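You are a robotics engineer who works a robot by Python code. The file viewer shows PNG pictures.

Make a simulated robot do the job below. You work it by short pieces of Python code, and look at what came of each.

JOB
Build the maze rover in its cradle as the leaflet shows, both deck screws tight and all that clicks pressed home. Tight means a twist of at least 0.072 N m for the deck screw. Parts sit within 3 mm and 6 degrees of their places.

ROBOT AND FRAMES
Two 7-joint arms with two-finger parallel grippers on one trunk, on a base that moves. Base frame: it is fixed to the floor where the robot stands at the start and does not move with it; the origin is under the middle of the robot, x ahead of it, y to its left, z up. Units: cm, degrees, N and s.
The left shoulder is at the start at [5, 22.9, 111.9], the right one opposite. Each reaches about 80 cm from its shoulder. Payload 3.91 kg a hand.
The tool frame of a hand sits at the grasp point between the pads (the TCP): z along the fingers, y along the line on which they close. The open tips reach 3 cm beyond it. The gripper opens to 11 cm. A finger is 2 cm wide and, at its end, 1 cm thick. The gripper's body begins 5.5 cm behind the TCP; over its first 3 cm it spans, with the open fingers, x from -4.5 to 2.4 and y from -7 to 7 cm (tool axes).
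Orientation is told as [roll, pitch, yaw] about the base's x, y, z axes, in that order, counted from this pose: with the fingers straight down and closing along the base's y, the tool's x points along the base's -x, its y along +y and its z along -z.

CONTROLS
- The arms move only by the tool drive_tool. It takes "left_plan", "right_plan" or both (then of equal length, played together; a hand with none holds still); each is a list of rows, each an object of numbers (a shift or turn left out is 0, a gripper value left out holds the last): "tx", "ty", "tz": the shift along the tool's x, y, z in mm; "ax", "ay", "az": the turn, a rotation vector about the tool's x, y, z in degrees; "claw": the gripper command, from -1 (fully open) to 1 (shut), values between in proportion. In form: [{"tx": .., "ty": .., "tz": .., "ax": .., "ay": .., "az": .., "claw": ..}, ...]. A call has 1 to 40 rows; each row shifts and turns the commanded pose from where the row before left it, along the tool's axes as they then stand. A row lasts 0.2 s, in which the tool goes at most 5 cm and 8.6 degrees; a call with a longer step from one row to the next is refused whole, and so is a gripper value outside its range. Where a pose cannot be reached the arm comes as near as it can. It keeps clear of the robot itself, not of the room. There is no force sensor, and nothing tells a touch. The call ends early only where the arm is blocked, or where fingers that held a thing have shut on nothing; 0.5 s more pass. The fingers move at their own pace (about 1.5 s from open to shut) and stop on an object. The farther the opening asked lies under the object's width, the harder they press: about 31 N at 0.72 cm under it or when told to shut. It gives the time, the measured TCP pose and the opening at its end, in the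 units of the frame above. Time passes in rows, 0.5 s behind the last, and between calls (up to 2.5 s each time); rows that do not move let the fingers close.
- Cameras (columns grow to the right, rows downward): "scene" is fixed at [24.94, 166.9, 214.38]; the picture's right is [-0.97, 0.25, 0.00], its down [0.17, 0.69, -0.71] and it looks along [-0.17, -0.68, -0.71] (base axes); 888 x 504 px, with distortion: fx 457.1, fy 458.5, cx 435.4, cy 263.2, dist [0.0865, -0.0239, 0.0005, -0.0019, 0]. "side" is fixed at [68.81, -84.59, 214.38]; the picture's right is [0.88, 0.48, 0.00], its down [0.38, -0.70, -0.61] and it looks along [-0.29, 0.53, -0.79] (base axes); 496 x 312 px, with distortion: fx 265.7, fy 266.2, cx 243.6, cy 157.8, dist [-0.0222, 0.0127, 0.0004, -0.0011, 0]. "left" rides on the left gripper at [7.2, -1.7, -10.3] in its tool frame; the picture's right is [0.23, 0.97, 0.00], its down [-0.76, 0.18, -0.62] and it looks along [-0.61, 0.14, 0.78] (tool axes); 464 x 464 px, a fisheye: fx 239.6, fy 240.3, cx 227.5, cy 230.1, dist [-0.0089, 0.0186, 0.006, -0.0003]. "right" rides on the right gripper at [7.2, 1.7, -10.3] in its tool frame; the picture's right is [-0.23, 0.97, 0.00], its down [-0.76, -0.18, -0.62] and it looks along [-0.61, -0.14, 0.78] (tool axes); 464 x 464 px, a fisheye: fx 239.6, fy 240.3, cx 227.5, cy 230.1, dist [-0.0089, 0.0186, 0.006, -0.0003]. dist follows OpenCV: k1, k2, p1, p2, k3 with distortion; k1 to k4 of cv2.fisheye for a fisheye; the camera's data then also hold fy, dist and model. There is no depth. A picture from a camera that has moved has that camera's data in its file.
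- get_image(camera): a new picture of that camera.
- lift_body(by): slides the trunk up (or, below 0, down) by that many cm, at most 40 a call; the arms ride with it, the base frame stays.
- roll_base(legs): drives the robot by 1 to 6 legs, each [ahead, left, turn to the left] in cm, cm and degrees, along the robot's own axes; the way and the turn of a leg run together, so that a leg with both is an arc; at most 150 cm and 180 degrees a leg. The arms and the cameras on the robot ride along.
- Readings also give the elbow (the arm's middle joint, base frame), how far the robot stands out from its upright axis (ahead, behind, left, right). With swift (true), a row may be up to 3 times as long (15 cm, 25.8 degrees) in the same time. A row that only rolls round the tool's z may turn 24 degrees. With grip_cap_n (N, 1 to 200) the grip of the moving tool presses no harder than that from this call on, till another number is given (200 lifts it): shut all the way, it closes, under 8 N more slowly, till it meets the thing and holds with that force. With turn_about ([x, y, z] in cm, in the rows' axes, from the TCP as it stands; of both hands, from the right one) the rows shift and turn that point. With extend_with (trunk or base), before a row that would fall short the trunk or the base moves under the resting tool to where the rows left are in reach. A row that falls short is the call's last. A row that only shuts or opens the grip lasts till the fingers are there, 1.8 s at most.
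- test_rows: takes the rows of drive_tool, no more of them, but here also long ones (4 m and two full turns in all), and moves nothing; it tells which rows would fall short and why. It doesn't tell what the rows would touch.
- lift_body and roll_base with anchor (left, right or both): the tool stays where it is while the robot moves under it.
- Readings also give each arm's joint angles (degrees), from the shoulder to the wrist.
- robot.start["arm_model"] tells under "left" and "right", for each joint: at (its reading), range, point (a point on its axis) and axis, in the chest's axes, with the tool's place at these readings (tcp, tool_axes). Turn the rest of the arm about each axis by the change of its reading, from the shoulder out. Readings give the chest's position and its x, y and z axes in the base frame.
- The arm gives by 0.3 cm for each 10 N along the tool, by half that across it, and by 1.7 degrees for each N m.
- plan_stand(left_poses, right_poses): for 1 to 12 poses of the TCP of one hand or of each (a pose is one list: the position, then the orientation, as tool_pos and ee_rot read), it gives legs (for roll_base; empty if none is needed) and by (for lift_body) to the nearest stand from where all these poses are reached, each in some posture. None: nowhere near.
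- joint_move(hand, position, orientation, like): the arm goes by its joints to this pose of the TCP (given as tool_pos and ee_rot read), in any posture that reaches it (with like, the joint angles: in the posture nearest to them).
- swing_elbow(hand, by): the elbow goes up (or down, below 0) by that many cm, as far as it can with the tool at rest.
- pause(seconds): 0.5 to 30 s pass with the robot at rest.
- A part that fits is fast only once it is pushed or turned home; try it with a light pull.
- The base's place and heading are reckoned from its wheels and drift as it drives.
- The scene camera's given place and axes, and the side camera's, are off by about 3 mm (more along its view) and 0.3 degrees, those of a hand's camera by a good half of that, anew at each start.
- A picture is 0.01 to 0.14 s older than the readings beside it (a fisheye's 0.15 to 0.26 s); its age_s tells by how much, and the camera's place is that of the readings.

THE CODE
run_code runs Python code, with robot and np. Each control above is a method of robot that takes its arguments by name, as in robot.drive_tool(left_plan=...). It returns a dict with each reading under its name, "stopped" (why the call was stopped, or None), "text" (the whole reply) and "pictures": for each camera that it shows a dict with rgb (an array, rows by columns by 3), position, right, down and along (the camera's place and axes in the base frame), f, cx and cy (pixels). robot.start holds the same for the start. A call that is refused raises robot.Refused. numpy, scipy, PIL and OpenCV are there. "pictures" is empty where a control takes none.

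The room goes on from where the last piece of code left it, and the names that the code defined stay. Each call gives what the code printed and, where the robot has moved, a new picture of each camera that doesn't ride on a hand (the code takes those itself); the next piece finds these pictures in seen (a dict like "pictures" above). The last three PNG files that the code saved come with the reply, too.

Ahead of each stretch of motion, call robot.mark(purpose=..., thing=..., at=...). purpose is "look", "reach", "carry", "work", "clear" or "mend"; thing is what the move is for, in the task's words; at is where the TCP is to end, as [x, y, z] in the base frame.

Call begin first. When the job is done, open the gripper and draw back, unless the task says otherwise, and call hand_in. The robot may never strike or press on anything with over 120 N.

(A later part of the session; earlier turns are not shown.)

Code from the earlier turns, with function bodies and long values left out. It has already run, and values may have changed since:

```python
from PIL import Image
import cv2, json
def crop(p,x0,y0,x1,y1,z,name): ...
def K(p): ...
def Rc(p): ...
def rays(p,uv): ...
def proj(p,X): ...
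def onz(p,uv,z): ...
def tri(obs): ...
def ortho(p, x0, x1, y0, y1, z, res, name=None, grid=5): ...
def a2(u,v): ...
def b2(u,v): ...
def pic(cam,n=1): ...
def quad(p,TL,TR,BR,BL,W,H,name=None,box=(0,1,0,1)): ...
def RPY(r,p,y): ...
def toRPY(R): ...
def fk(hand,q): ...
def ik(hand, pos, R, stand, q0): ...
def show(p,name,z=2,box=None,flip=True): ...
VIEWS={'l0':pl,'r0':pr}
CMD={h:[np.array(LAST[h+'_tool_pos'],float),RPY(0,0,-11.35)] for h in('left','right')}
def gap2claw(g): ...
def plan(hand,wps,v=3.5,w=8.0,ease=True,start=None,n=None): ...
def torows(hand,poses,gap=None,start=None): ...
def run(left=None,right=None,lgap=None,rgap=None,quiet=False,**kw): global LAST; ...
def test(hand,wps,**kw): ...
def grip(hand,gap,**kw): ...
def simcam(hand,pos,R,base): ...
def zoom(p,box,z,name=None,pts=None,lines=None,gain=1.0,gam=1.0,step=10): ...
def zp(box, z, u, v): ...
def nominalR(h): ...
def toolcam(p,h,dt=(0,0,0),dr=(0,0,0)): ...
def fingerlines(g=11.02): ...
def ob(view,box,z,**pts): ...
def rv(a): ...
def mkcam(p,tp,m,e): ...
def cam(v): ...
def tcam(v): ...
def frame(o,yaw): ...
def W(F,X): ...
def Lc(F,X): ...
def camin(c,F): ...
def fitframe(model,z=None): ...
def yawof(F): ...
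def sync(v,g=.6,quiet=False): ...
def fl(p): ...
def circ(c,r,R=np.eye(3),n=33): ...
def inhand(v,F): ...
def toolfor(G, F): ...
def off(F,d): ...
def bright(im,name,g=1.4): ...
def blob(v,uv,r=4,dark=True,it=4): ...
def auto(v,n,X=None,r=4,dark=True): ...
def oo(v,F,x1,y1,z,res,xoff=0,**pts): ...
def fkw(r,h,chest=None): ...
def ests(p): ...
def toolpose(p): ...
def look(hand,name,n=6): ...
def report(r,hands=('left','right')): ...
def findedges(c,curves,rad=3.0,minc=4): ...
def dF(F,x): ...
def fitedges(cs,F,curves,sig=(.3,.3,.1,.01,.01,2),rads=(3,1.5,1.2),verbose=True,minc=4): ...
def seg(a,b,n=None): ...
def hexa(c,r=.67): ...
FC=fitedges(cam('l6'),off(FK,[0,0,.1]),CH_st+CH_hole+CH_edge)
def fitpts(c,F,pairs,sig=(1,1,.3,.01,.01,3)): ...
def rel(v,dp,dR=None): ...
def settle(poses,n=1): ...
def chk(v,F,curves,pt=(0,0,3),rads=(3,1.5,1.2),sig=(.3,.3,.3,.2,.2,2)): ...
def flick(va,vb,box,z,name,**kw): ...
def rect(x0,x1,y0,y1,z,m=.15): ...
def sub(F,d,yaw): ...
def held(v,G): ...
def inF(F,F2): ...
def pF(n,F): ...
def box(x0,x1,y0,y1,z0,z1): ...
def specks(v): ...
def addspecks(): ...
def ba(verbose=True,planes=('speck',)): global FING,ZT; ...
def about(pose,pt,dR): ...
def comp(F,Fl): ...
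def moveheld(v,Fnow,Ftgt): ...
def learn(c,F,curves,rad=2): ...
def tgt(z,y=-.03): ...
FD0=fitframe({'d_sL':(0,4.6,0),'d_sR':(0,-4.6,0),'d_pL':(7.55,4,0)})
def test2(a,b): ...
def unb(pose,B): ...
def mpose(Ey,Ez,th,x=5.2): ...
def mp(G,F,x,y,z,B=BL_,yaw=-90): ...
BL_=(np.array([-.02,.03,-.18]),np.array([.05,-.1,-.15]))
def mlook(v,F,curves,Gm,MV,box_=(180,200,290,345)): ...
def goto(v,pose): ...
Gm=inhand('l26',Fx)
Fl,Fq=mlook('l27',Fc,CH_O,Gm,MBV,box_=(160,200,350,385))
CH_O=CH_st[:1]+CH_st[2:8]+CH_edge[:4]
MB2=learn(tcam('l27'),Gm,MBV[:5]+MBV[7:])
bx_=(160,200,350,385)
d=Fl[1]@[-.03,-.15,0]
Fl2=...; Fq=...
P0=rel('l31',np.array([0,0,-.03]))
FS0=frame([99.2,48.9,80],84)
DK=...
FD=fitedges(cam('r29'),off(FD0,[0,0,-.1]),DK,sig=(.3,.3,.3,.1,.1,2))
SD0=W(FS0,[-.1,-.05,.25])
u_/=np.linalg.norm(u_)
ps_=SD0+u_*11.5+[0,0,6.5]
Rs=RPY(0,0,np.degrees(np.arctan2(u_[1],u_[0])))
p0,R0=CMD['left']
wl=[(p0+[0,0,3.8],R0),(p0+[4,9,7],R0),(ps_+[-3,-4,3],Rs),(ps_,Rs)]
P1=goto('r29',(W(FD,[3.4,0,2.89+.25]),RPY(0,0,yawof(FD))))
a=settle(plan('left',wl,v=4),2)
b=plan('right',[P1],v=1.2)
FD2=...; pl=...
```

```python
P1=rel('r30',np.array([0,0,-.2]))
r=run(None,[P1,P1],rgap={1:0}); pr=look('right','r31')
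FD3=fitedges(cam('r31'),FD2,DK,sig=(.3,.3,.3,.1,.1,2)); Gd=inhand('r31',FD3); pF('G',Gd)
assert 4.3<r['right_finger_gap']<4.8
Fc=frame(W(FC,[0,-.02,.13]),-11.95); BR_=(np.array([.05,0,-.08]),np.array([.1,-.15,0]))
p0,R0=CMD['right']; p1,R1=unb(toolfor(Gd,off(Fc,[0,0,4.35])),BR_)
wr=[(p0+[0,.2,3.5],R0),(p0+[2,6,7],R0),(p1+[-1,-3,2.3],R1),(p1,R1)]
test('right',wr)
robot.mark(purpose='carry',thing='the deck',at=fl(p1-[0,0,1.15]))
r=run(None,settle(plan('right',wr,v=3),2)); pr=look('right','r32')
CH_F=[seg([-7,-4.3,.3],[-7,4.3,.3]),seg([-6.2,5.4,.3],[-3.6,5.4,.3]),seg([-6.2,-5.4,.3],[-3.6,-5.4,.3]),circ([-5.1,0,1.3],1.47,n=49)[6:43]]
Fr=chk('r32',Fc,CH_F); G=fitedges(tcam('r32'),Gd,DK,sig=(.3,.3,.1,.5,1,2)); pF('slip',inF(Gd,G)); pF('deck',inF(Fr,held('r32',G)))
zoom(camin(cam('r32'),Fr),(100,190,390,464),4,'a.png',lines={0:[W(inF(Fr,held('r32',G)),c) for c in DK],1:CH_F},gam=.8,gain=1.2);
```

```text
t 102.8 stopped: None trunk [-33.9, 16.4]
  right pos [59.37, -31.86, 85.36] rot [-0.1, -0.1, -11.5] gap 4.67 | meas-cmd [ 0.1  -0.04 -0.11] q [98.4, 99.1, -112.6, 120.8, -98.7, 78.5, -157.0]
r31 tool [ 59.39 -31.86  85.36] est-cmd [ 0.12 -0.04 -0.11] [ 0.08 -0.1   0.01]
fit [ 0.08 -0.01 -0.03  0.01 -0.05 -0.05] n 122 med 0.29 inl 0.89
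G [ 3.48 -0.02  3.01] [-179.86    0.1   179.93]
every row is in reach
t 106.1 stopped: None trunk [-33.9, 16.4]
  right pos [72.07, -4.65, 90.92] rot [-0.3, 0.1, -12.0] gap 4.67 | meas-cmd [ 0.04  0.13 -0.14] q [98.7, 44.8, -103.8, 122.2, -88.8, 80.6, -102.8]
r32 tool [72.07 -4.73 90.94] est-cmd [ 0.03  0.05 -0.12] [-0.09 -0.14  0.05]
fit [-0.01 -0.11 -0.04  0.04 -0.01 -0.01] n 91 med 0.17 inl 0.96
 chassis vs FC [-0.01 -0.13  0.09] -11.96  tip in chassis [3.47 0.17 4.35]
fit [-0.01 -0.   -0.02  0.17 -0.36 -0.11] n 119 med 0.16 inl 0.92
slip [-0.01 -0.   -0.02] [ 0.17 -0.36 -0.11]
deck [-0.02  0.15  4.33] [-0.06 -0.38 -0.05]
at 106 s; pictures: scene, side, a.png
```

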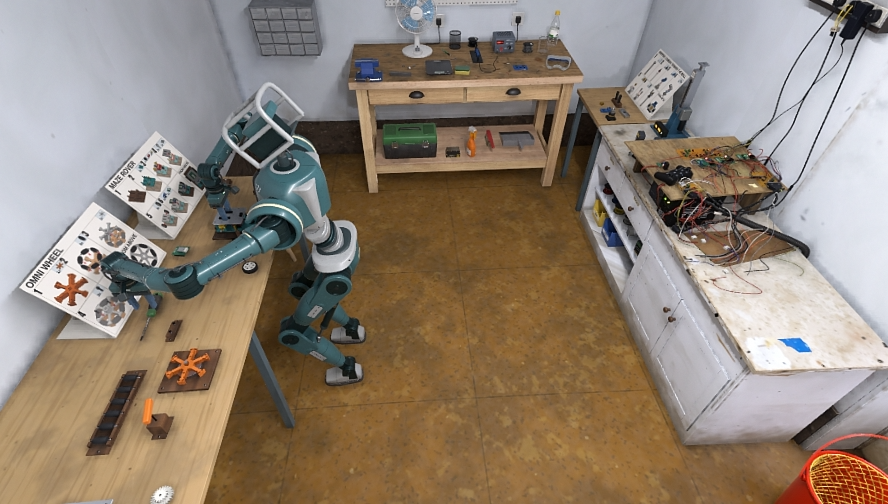

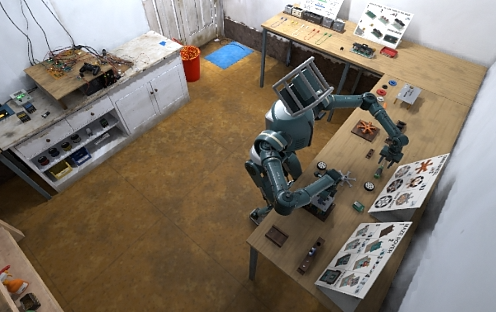

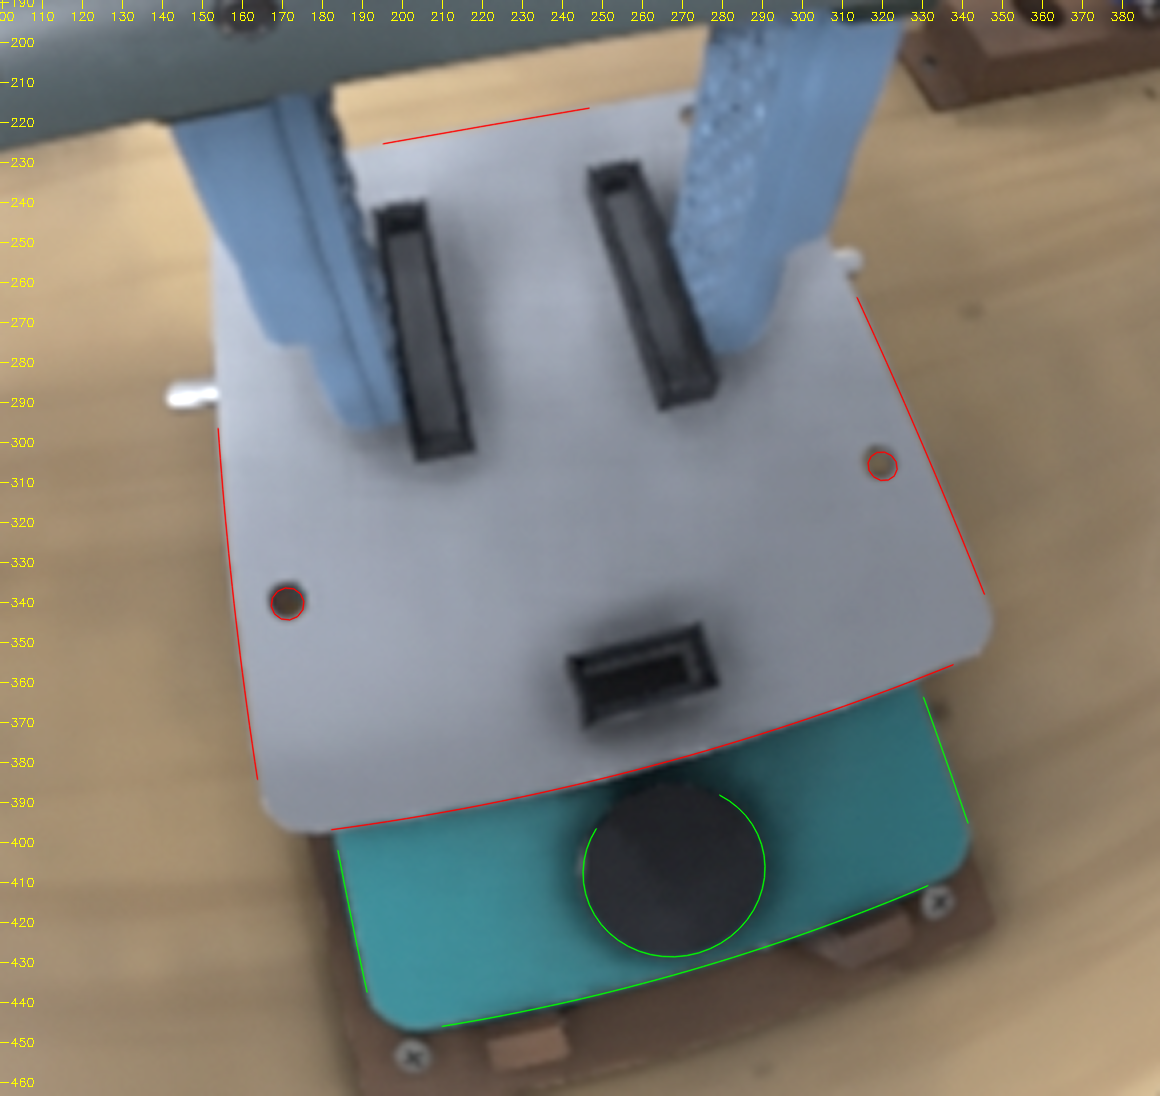

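```python
import inspect
print(BL_,BR_)
c=cam('r32'); Fd=held('r32',Gd)
zoom(c,(100,100,380,380),3.5,'a.png',lines={0:[W(Fr,x) for x in CH_F],1:[W(Fd,x) for x in DK]},gam=.7,gain=1.2)
zoom(c,(100,100,380,380),3.5,'b.png',gam=.7,gain=1.2)
```

```text
(array([-0.02,  0.03, -0.18]), array([ 0.05, -0.1 , -0.15])) (array([ 0.05,  0.  , -0.08]), array([ 0.1 , -0.15,  0.  ]))
at 106 s; pictures: a.png, b.png
```

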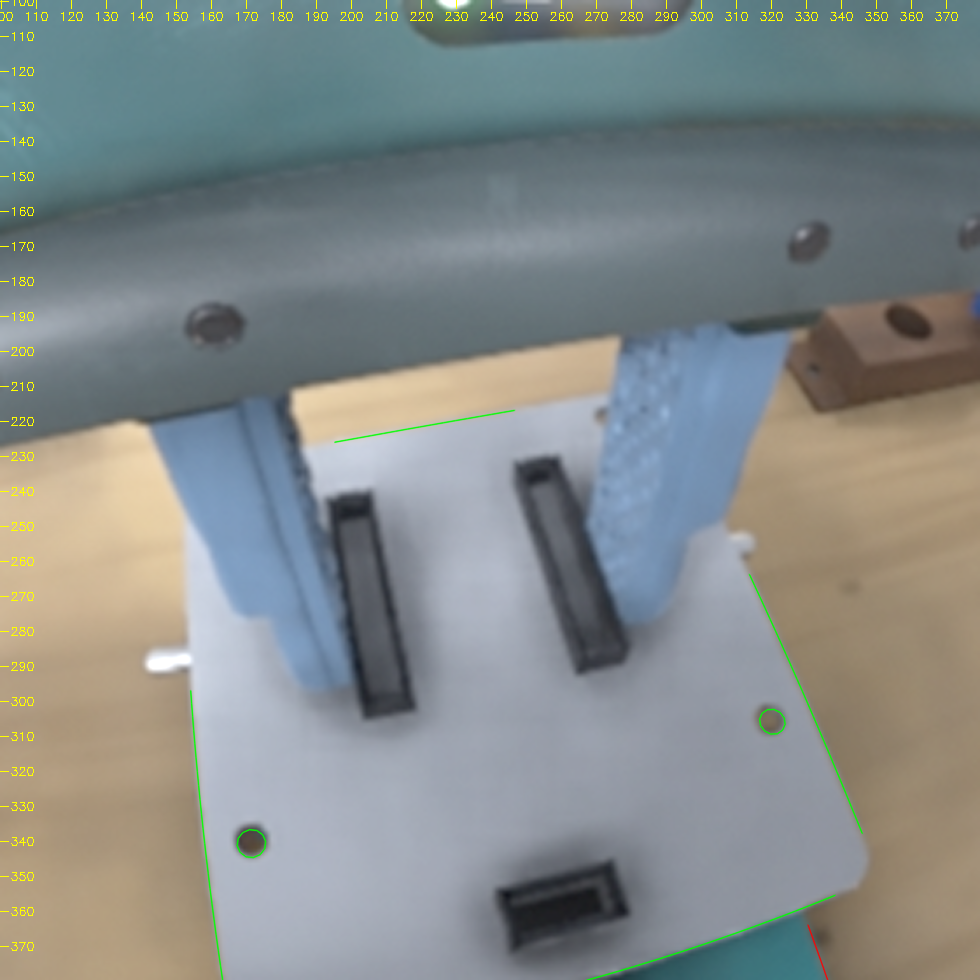

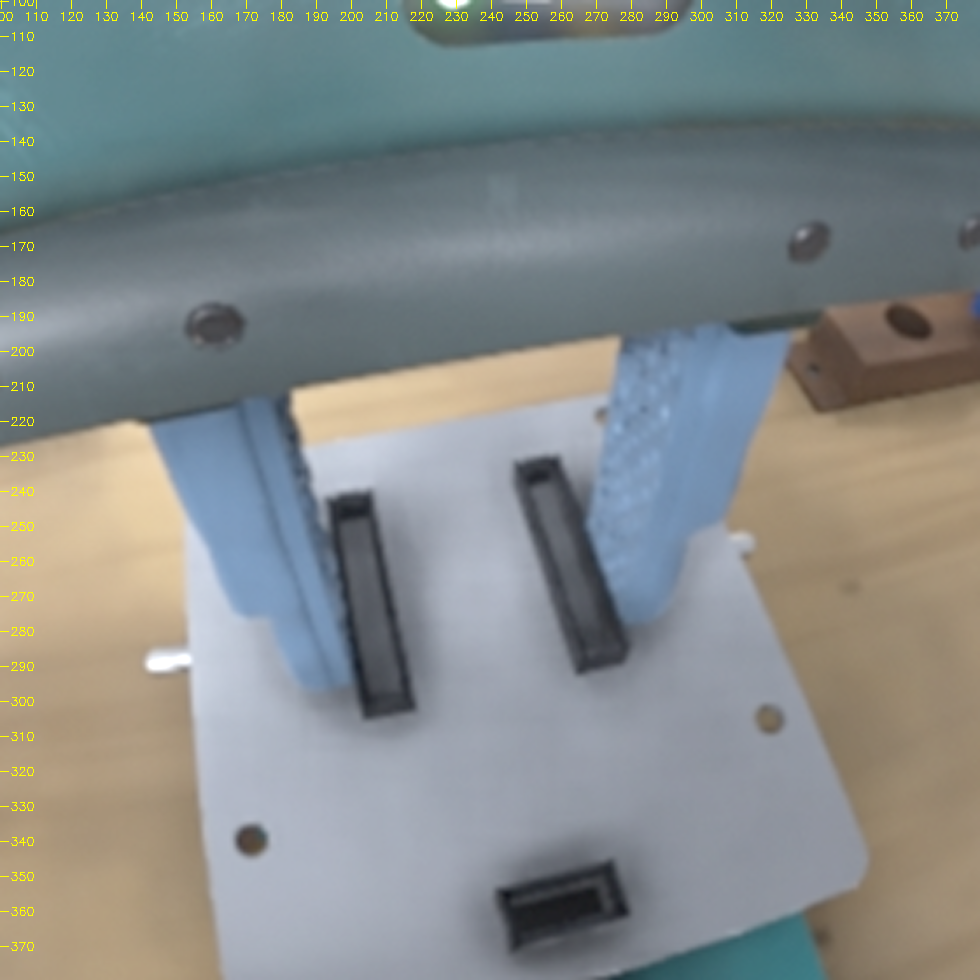

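```python
Fd=held('r32',Gd); d=Lc(Fr,Fd[0]); print(d, yawof(Fd)-yawof(Fr))
p1=rel('r32',Fr[1]@np.array([0.02,-.15,-.3])); p2=rel('r32',Fr[1]@np.array([0.02,-.15,-.72]))
robot.mark(purpose='carry',thing='deck',at=fl(p2[0]+[0,0,-.45]))
run(right=[p1,p1,((p1[0]+p2[0])/2,p1[1]),p2,p2])
look('right','r33'); Fr=chk('r33',Fr,CH_F); G=fitedges(tcam('r33'),Gd,DK,sig=(.2,.2,.2,2,2,2))
Fd=held('r33',G); pF('deck in chassis',inF(Fr,Fd)); c=cam('r33')
zoom(c,(120,190,400,464),3.5,'a.png',lines={0:[W(Fr,x) for x in CH_F],1:[W(Fd,x) for x in DK]},gam=.7,gain=1.2)
zoom(c,(120,190,400,464),3.5,'b.png',gam=.7,gain=1.2)
```

```text
[-0.01586782  0.15033072  4.34340154] 0.06063411214568859
t 107.2 stopped: None trunk [-33.9, 16.4]
  right pos [71.99, -4.95, 90.34] rot [-0.4, -0.2, -11.9] gap 4.67 | meas-cmd [-0.03 -0.02 -0.  ] q [98.1, 45.2, -104.2, 122.2, -89.7, 80.1, -103.1]
r33 tool [72.08 -4.94 90.39] est-cmd [ 0.05 -0.01  0.05] [-0.08 -0.3   0.13]
fit [ 0.04  0.02 -0.04  0.05 -0.01  0.07] n 91 med 0.16 inl 0.98
 chassis vs FC [ 0.03 -0.11  0.05] -11.88  tip in chassis [ 3.49 -0.06  3.85]
fit [-0.01 -0.03 -0.    0.78 -0.39 -0.04] n 119 med 0.17 inl 0.92
deck in chassis [-0.   -0.1   3.83] [ 0.54 -0.55  0.01]
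at 107 s; pictures: scene, side, a.png, b.png
```

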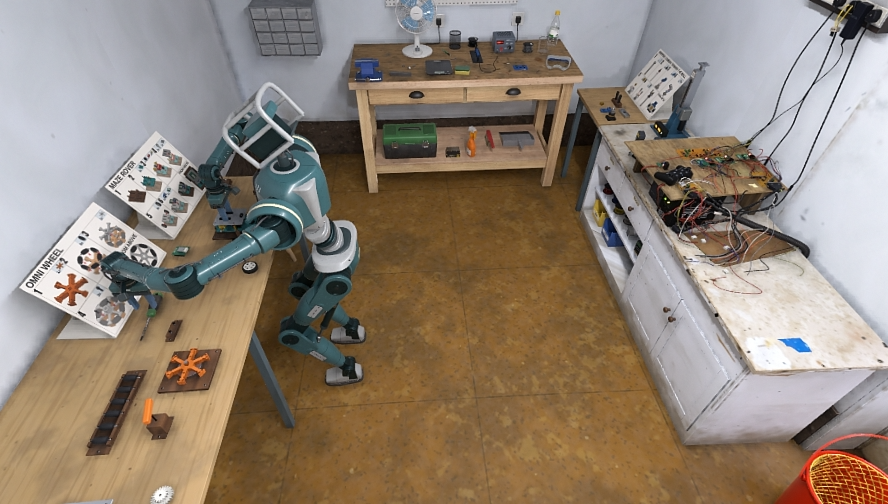

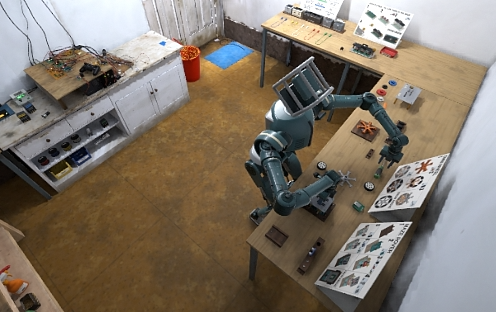

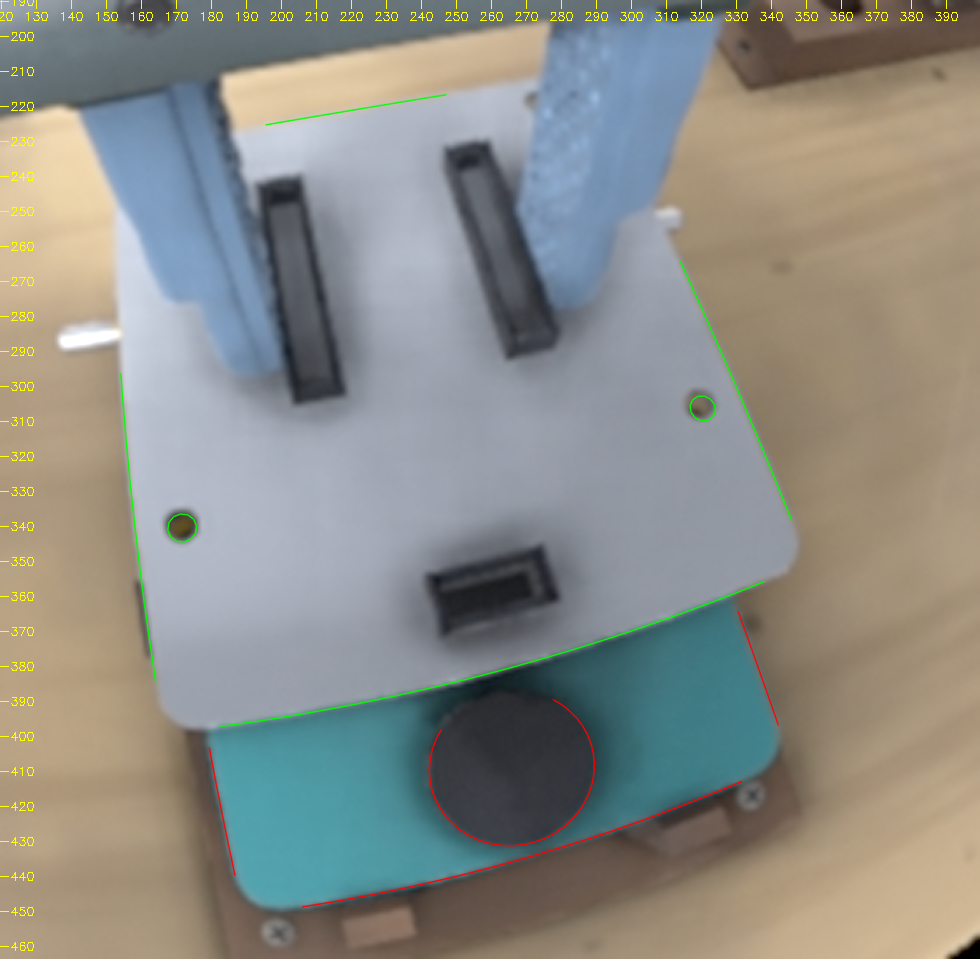

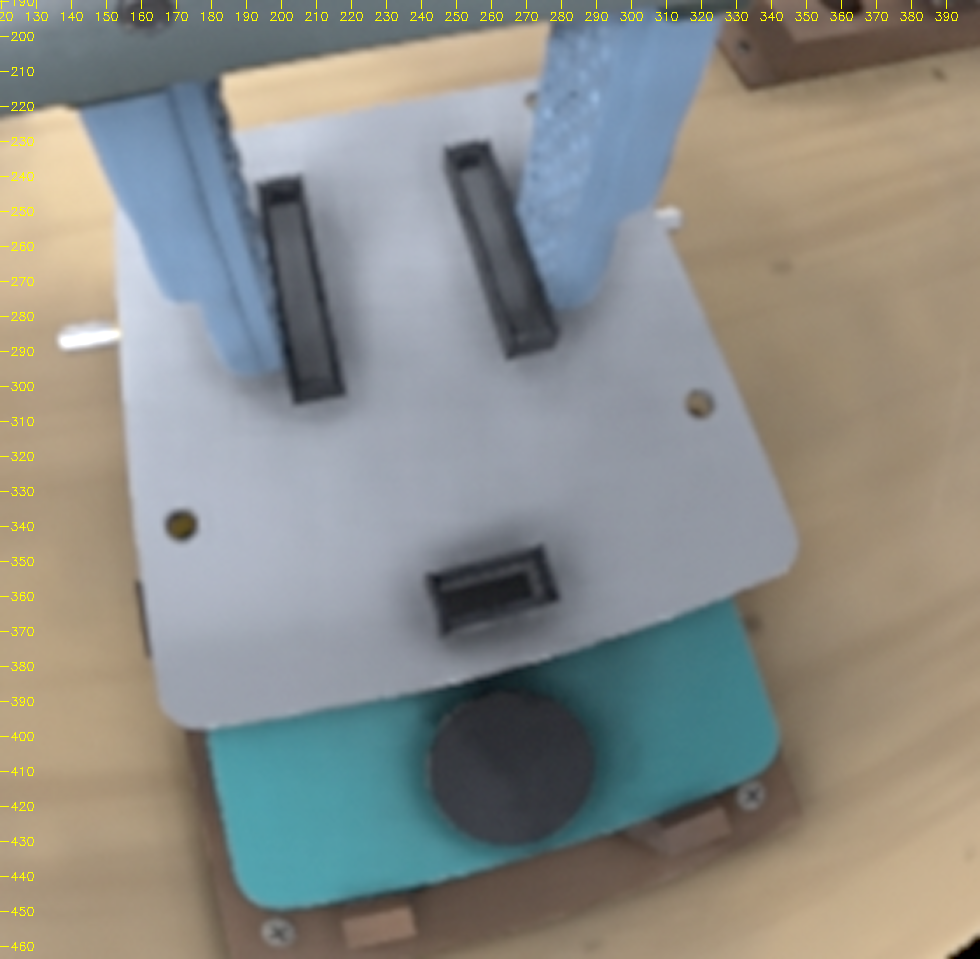

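```python
c=cam('r33')
pins=[circ([7.55,s*4,3.6],.15) for s in(1,-1)]; holes=[circ([7.55,s*4,0],.22) for s in(1,-1)]
ims=[]
for v,G_ in(('r32',Gd),('r33',G)):
    c=cam(v); ims.append(np.vstack([zoom(c,(255,203,290,233),14,gam=.9,gain=1.0),zoom(c,(255,203,290,233),14,lines={0:[W(Fr,x) for x in pins],1:[W(held(v,G_),x) for x in holes]},gam=.9,gain=1.0)]))
Image.fromarray(np.hstack(ims)).save('a.png')
for v in('r32','r33'):
    G_=fitedges(tcam(v),Gd,DK,sig=(.2,.2,.2,2,2,2)); pF('G',G_); F_=chk(v,Fr,CH_F); pF('deck in ch',inF(F_,held(v,G_)))
    print([blob(v,463-np.array(u),6).round(2) for u in([171.5,339.5],[319.5,304.5])])
```

```text
fit [-0.01 -0.02 -0.    0.79 -0.29 -0.06] n 119 med 0.14 inl 0.92
G [ 3.49 -0.04  3.01] [-179.07    0.39  179.99]
fit [-0.04 -0.03  0.04  0.04 -0.01 -0.1 ] n 91 med 0.16 inl 0.97
 chassis vs FC [-0.01 -0.14  0.09] -11.98  tip in chassis [3.47 0.18 4.35]
deck in ch [-0.02  0.14  4.34] [ 0.47 -0.3   0.02]
[array([291.71, 123.37]), array([143.49, 157.85])]
fit [-0.01 -0.03 -0.    0.78 -0.39 -0.04] n 119 med 0.17 inl 0.92
G [ 3.49 -0.04  3.01] [-179.08    0.49  179.97]
fit [-0.   -0.   -0.    0.05 -0.01 -0.  ] n 91 med 0.16 inl 0.97
 chassis vs FC [ 0.03 -0.11  0.05] -11.89  tip in chassis [ 3.49 -0.05  3.85]
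deck in ch [-0.   -0.1   3.83] [ 0.5  -0.54  0.02]
[array([291.61, 123.35]), array([143.47, 157.7 ])]
at 107 s; pictures: a.png
```

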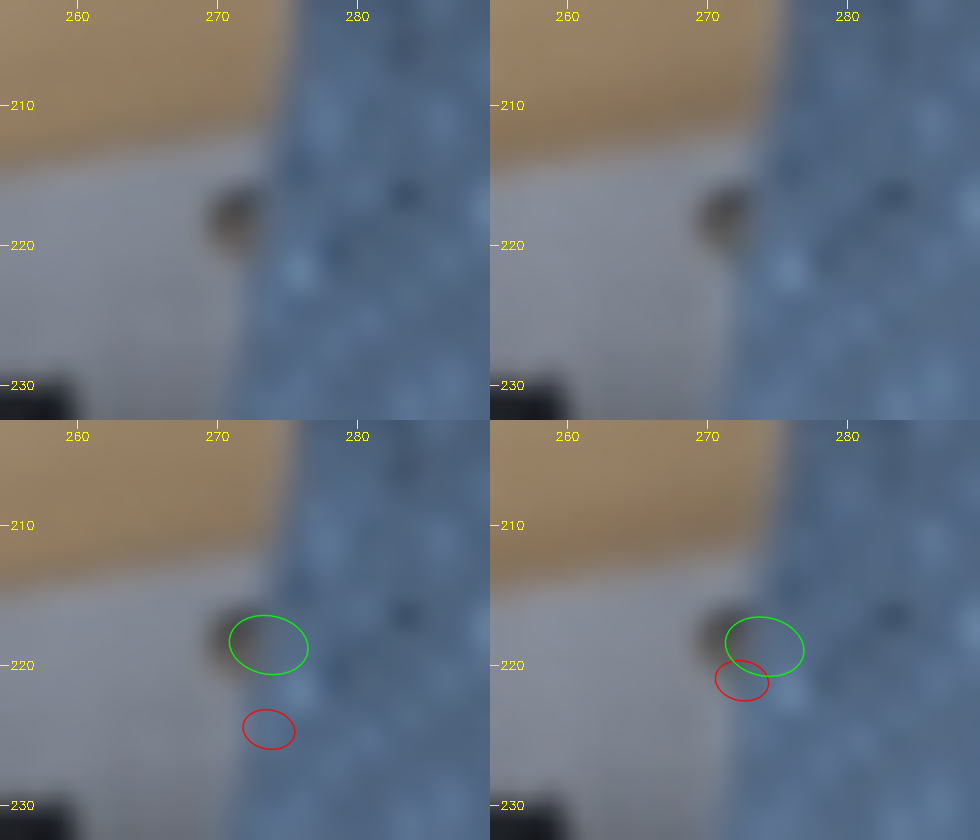

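```python
p2=rel('r33',Fr[1]@np.array([0.0,.03,-.35]))
run(right=settle(plan('right',[p2],n=2),1))
look('right','r34'); Fr=chk('r34',Fr,CH_F); G=fitedges(tcam('r34'),Gd,DK,sig=(.2,.2,.2,2,2,2))
Fd=held('r34',G); pF('deck in chassis',inF(Fr,Fd)); c=cam('r34')
flick('r33','r34',(255,203,290,233),14,'a.png')
zoom(c,(120,190,400,464),3.5,'b.png',gam=.7,gain=1.2)
```

```text
t 107.9 stopped: None trunk [-33.9, 16.4]
  right pos [72.16, -4.79, 89.93] rot [-0.3, 0.1, -12.0] gap 4.67 | meas-cmd [ 0.13  0.11 -0.06] q [97.6, 45.0, -104.4, 122.0, -90.1, 79.8, -103.1]
r34 tool [72.12 -4.83 89.95] est-cmd [ 0.09  0.07 -0.04] [-0.04 -0.1   0.07]
fit [ 0.06  0.08 -0.03  0.05 -0.01 -0.  ] n 91 med 0.17 inl 0.99
 chassis vs FC [ 0.09 -0.04  0.02] -11.88  tip in chassis [ 3.44 -0.01  3.43]
fit [-0.01 -0.03  0.01  0.93 -0.26 -0.05] n 120 med 0.16 inl 0.92
deck in chassis [-0.06 -0.06  3.43] [ 0.63 -0.21 -0.04]
at 108 s; pictures: scene, side, a.png, b.png
```

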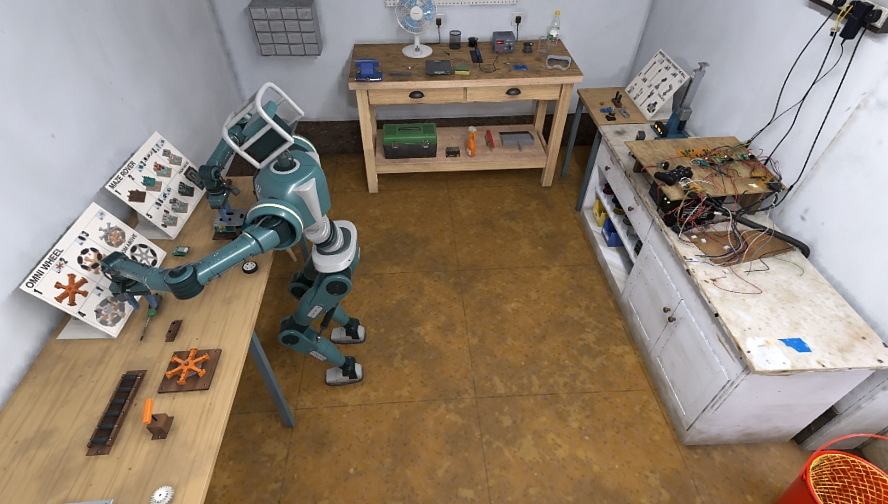

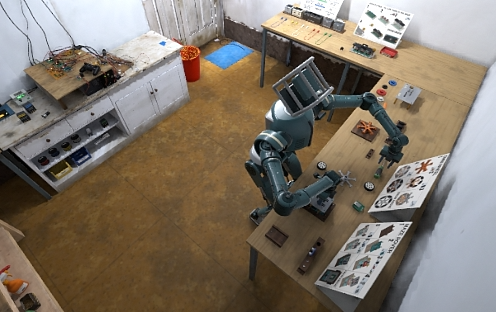

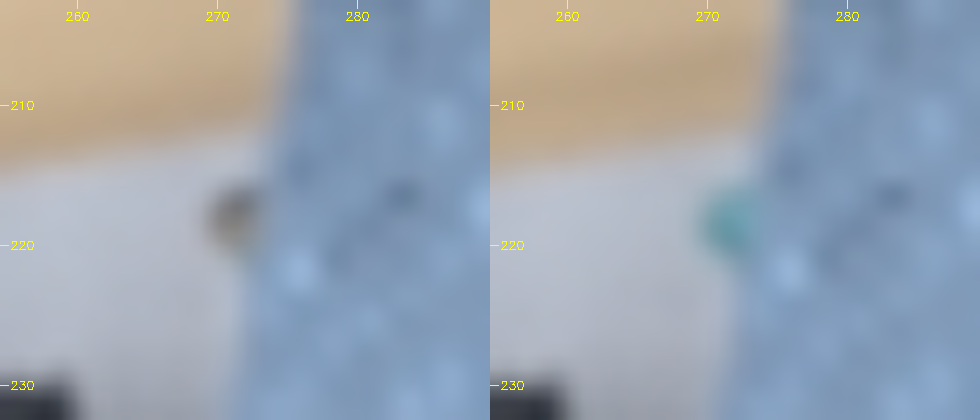

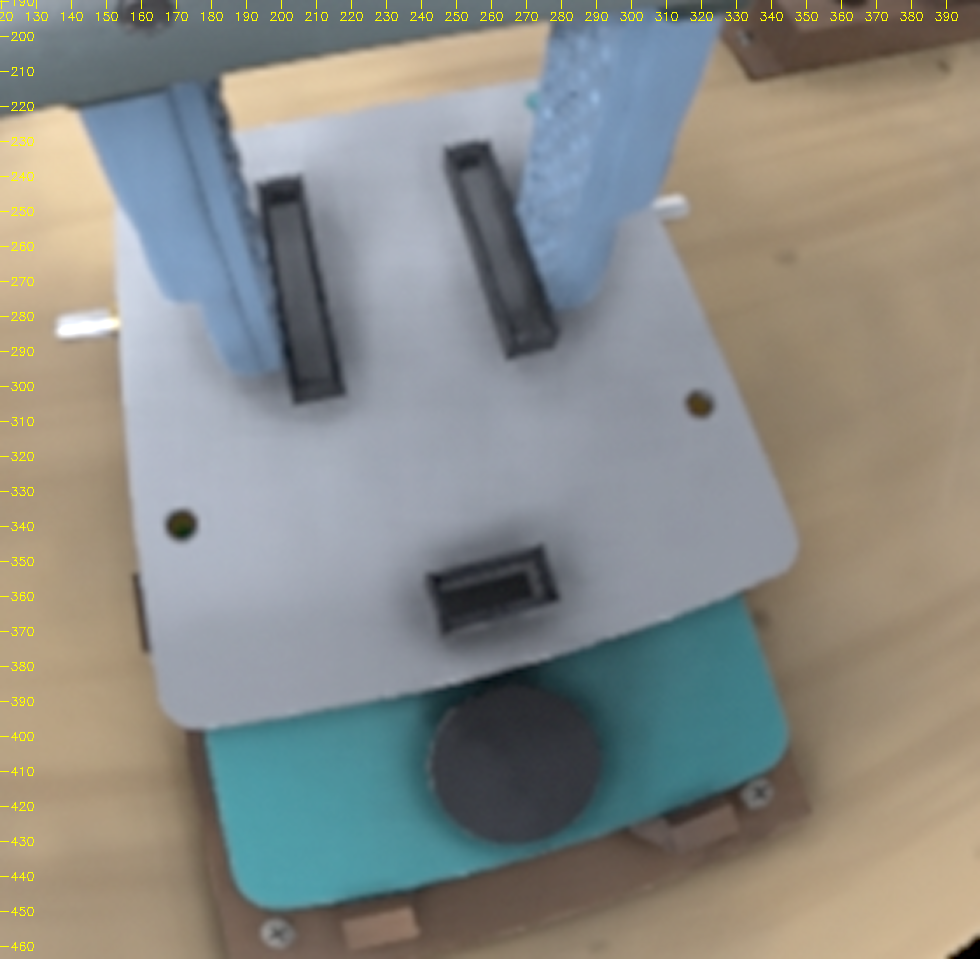

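```python
p2=rel('r34',Fr[1]@np.array([0.01,.01,-.6]))
robot.mark(purpose='work',thing='deck',at=fl(p2[0]))
run(right=settle(plan('right',[p2],n=3),1))
look('right','r35'); Fr=chk('r35',Fr,CH_F); G=fitedges(tcam('r35'),Gd,DK,sig=(.2,.2,.2,2,2,2))
Fd=held('r35',G); pF('deck in chassis',inF(Fr,Fd)); c=cam('r35')
Image.fromarray(np.hstack([zoom(c,b,11,gam=.7,gain=1.2) for b in((255,203,285,233),(156,325,186,355),(305,290,335,320))])).save('a.png')
zoom(c,(120,190,400,464),3.5,'b.png',gam=.7,gain=1.2)
```

```text
t 108.8 stopped: None trunk [-33.9, 16.4]
  right pos [71.97, -4.89, 89.68] rot [-0.1, 0.0, -12.0] gap 4.67 | meas-cmd [-0.07 -0.    0.29] q [97.2, 45.1, -104.6, 122.1, -90.7, 79.4, -103.0]
r35 tool [72.02 -4.88 89.68] est-cmd [-0.02  0.01  0.28] [ 0.14 -0.26  0.08]
fit [-0.08 -0.08  0.06  0.04 -0.01 -0.05] n 91 med 0.15 inl 0.98
 chassis vs FC [ 0.01 -0.11  0.09] -11.94  tip in chassis [3.44 0.01 3.09]
fit [-0.01 -0.03  0.01  1.11 -0.27 -0.1 ] n 117 med 0.12 inl 0.94
deck in chassis [-0.06 -0.04  3.09] [ 0.99 -0.33 -0.03]
at 109 s; pictures: scene, side, a.png, b.png
```

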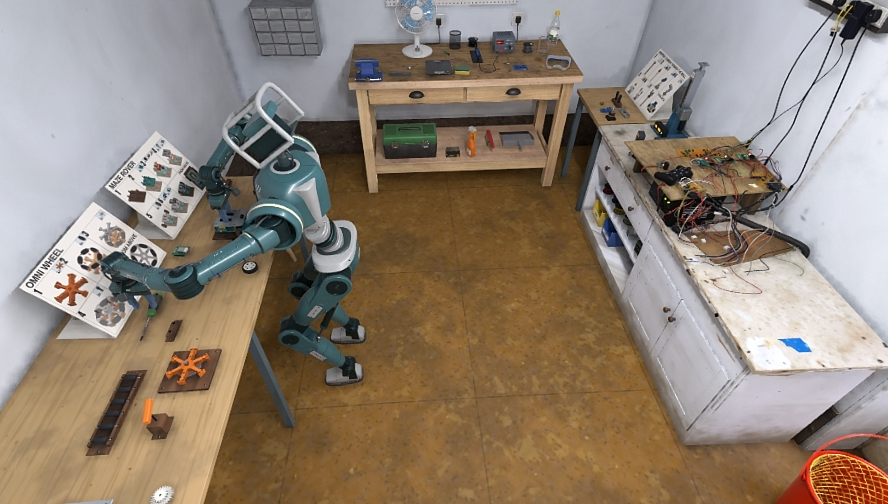

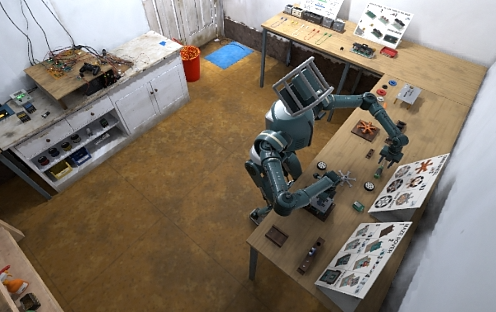

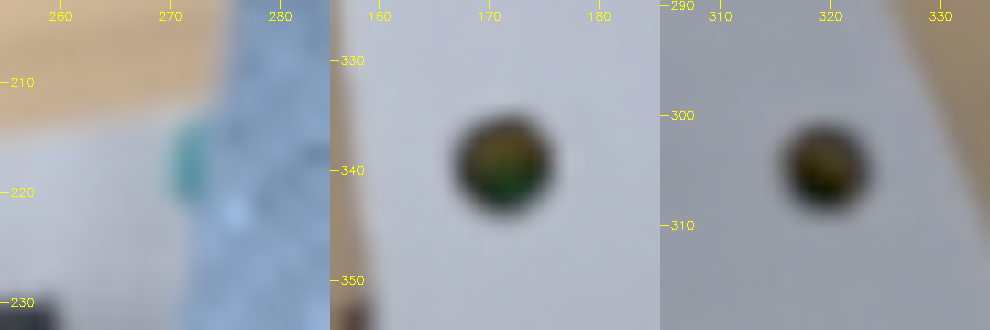

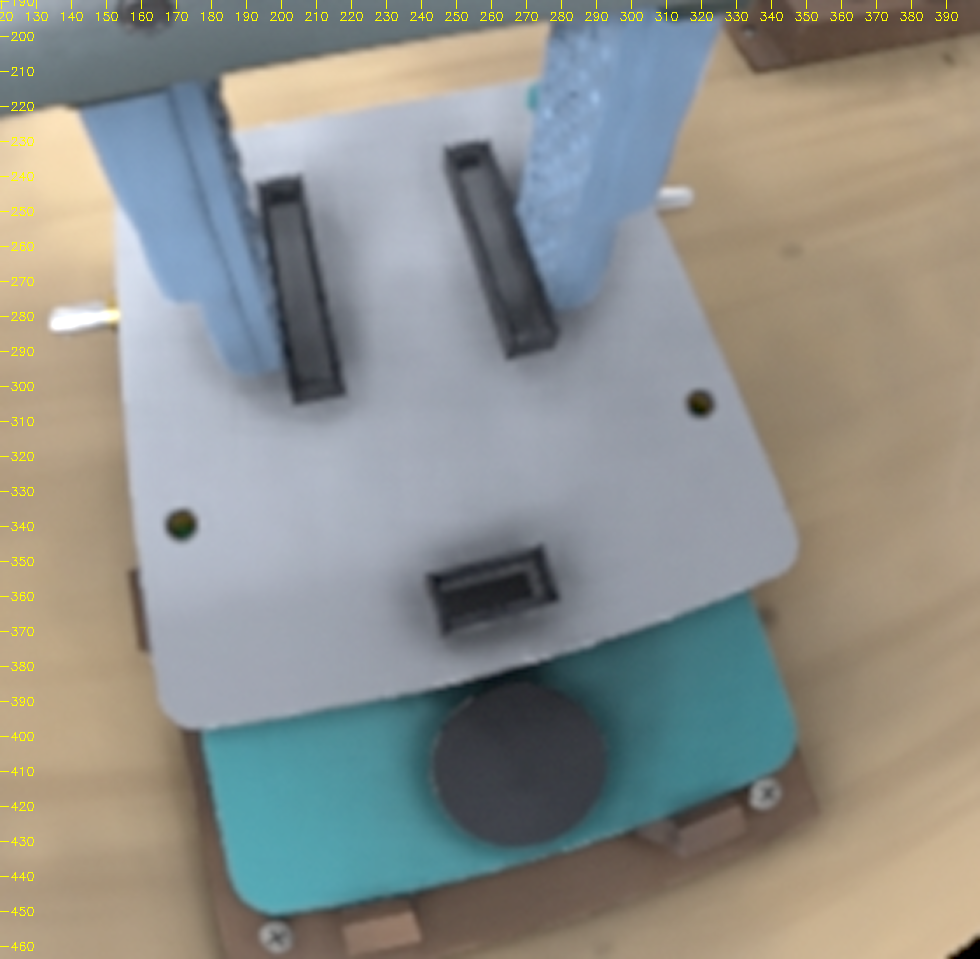

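```python
Fdk=Fd  # seated deck
p,R=CMD['right']; pu=(p+[0,0,.33],R)
robot.mark(purpose='clear',thing='deck',at=fl(p+[0,0,3]))
run(right=[pu,pu],rgap={1:5.6},quiet=True)
tgt=(np.array([75.3,-37.3,91.5]),RPY(0,0,-8))
robot.mark(purpose='reach',thing='deck screw',at=[75.8,-39.65,85.7])
P=plan('right',[(p+[0,-.3,3.2],R),(np.array([73,-14,94.]),R),tgt],v=4)
run(right=settle(P,1),rgap={3:2.2})
look('right','r36'); c=cam('r36')
zoom(c,(150,220,350,420),5,'a.png',pts=[[76.47,-36.7,83.5],[75.8,-39.65,83.5]],gam=.7,gain=1.2)
```

```text
t 112.3 stopped: None trunk [-33.9, 16.4]
  right pos [75.36, -37.35, 91.43] rot [0.2, 0.0, -8.0] gap 2.14 | meas-cmd [ 0.06 -0.05 -0.07] q [99.7, 70.5, -105.3, 84.2, -85.8, 84.2, -170.3]
r36 tool [ 75.36 -37.4   91.43] est-cmd [ 0.06 -0.1  -0.07] [ 0.32 -0.01 -0.01]
at 112 s; pictures: scene, side, a.png
```

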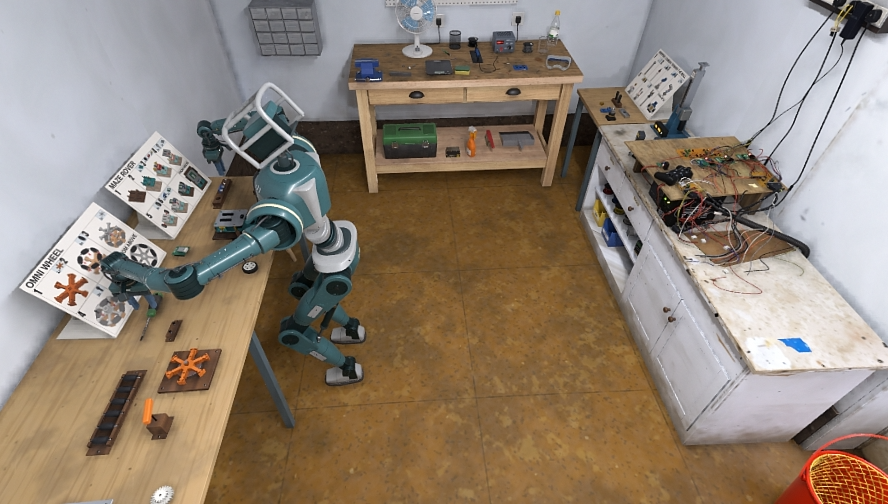

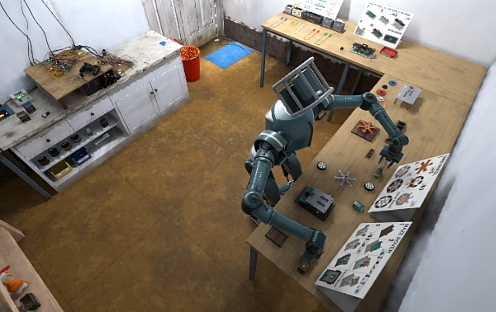

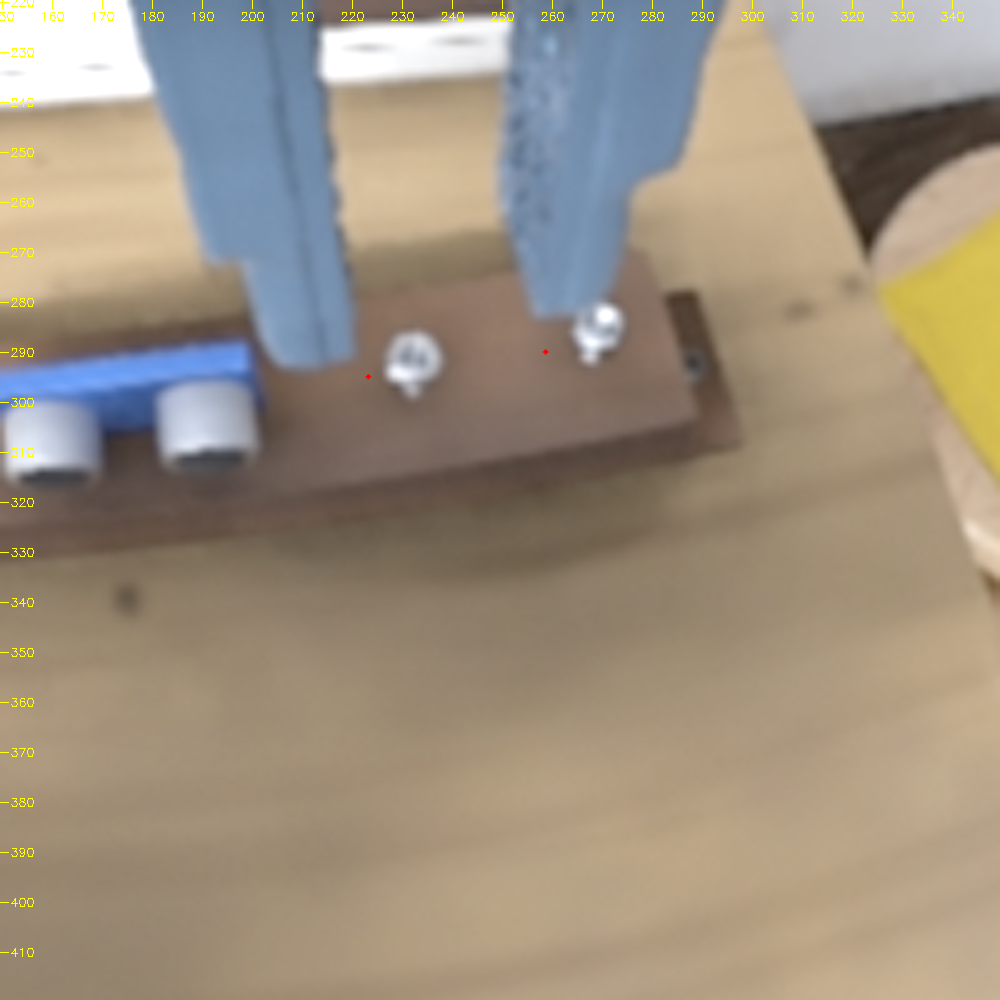

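```python
c=cam('r36')
u1=463-np.array([232.3,291.0]); u2=463-np.array([269.2,284.6])
for z in(83.0,83.5,84): print(z,onz(c,u1,z).round(2),onz(c,u2,z).round(2))
S1=onz(c,u1,83.5); S2=onz(c,u2,83.5)
ims=[];nm=[]
for v in VIEWS:
    if v[0]!='r': continue
    try: cc=cam(v)
    except Exception as e: continue
    u=463-proj(cc,(S1+S2)/2); d=np.linalg.norm(cc['position']-S1)
    if 20<u[0]<445 and 20<u[1]<445 and d<42:
        print(v,u.round(0),round(d,1),cc['position'].round(1))
        im=zoom(cc,(u[0]-30,u[1]-30,u[0]+30,u[1]+30),5,pts=[S1,S2],gam=.8,gain=1.1); cv2.putText(im,v,(200,290),0,.8,(0,255,0),2); ims.append(im)
while len(ims)%4: ims.append(0*ims[0])
Image.fromarray(np.vstack([np.hstack(ims[i:i+4]) for i in range(0,len(ims),4)])).save('a.png')
zoom(c,(218,272,282,306),16,'b.png',gam=1.3,gain=1.0)
```

```text
83.0 [ 76.75 -37.62  83.  ] [ 76.11 -40.86  83.  ]
83.5 [ 76.53 -37.54  83.5 ] [ 75.91 -40.7   83.5 ]
84 [ 76.31 -37.47  84.  ] [ 75.71 -40.54  84.  ]
r2 [421. 399.] 20.5 [ 75.4 -26.  100.4]
r3 [208. 209.] 29.5 [ 81.3 -18.1 105.2]
r4 [206. 165.] 23.4 [ 81.7 -19.6  97.6]
r5 [205. 150.] 22.2 [ 81.7 -19.6  95.6]
r6 [204. 154.] 22.6 [ 81.6 -19.5  96.2]
r10 [49. 53.] 39.7 [ 65.   -3.5 100.2]
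r15 [ 86. 171.] 29.1 [ 67.7 -13.5  97.4]
r16 [ 75. 148.] 27.2 [ 67.7 -14.   94. ]
r29 [234. 158.] 30.6 [ 52.6 -28.7 100.4]
r30 [232. 128.] 28.5 [ 52.5 -28.7  96.1]
r31 [231. 126.] 28.4 [ 52.6 -28.7  95.9]
r32 [417. 178.] 41.8 [ 65.3  -1.5 101.5]
r33 [418. 176.] 41.4 [ 65.3  -1.7 100.9]
r34 [420. 174.] 41.3 [ 65.4  -1.6 100.5]
r35 [420. 172.] 41.1 [ 65.2  -1.7 100.2]
r36 [251. 288.] 20.4 [ 68.4 -34.8 102. ]
at 112 s; pictures: a.png, b.png
```

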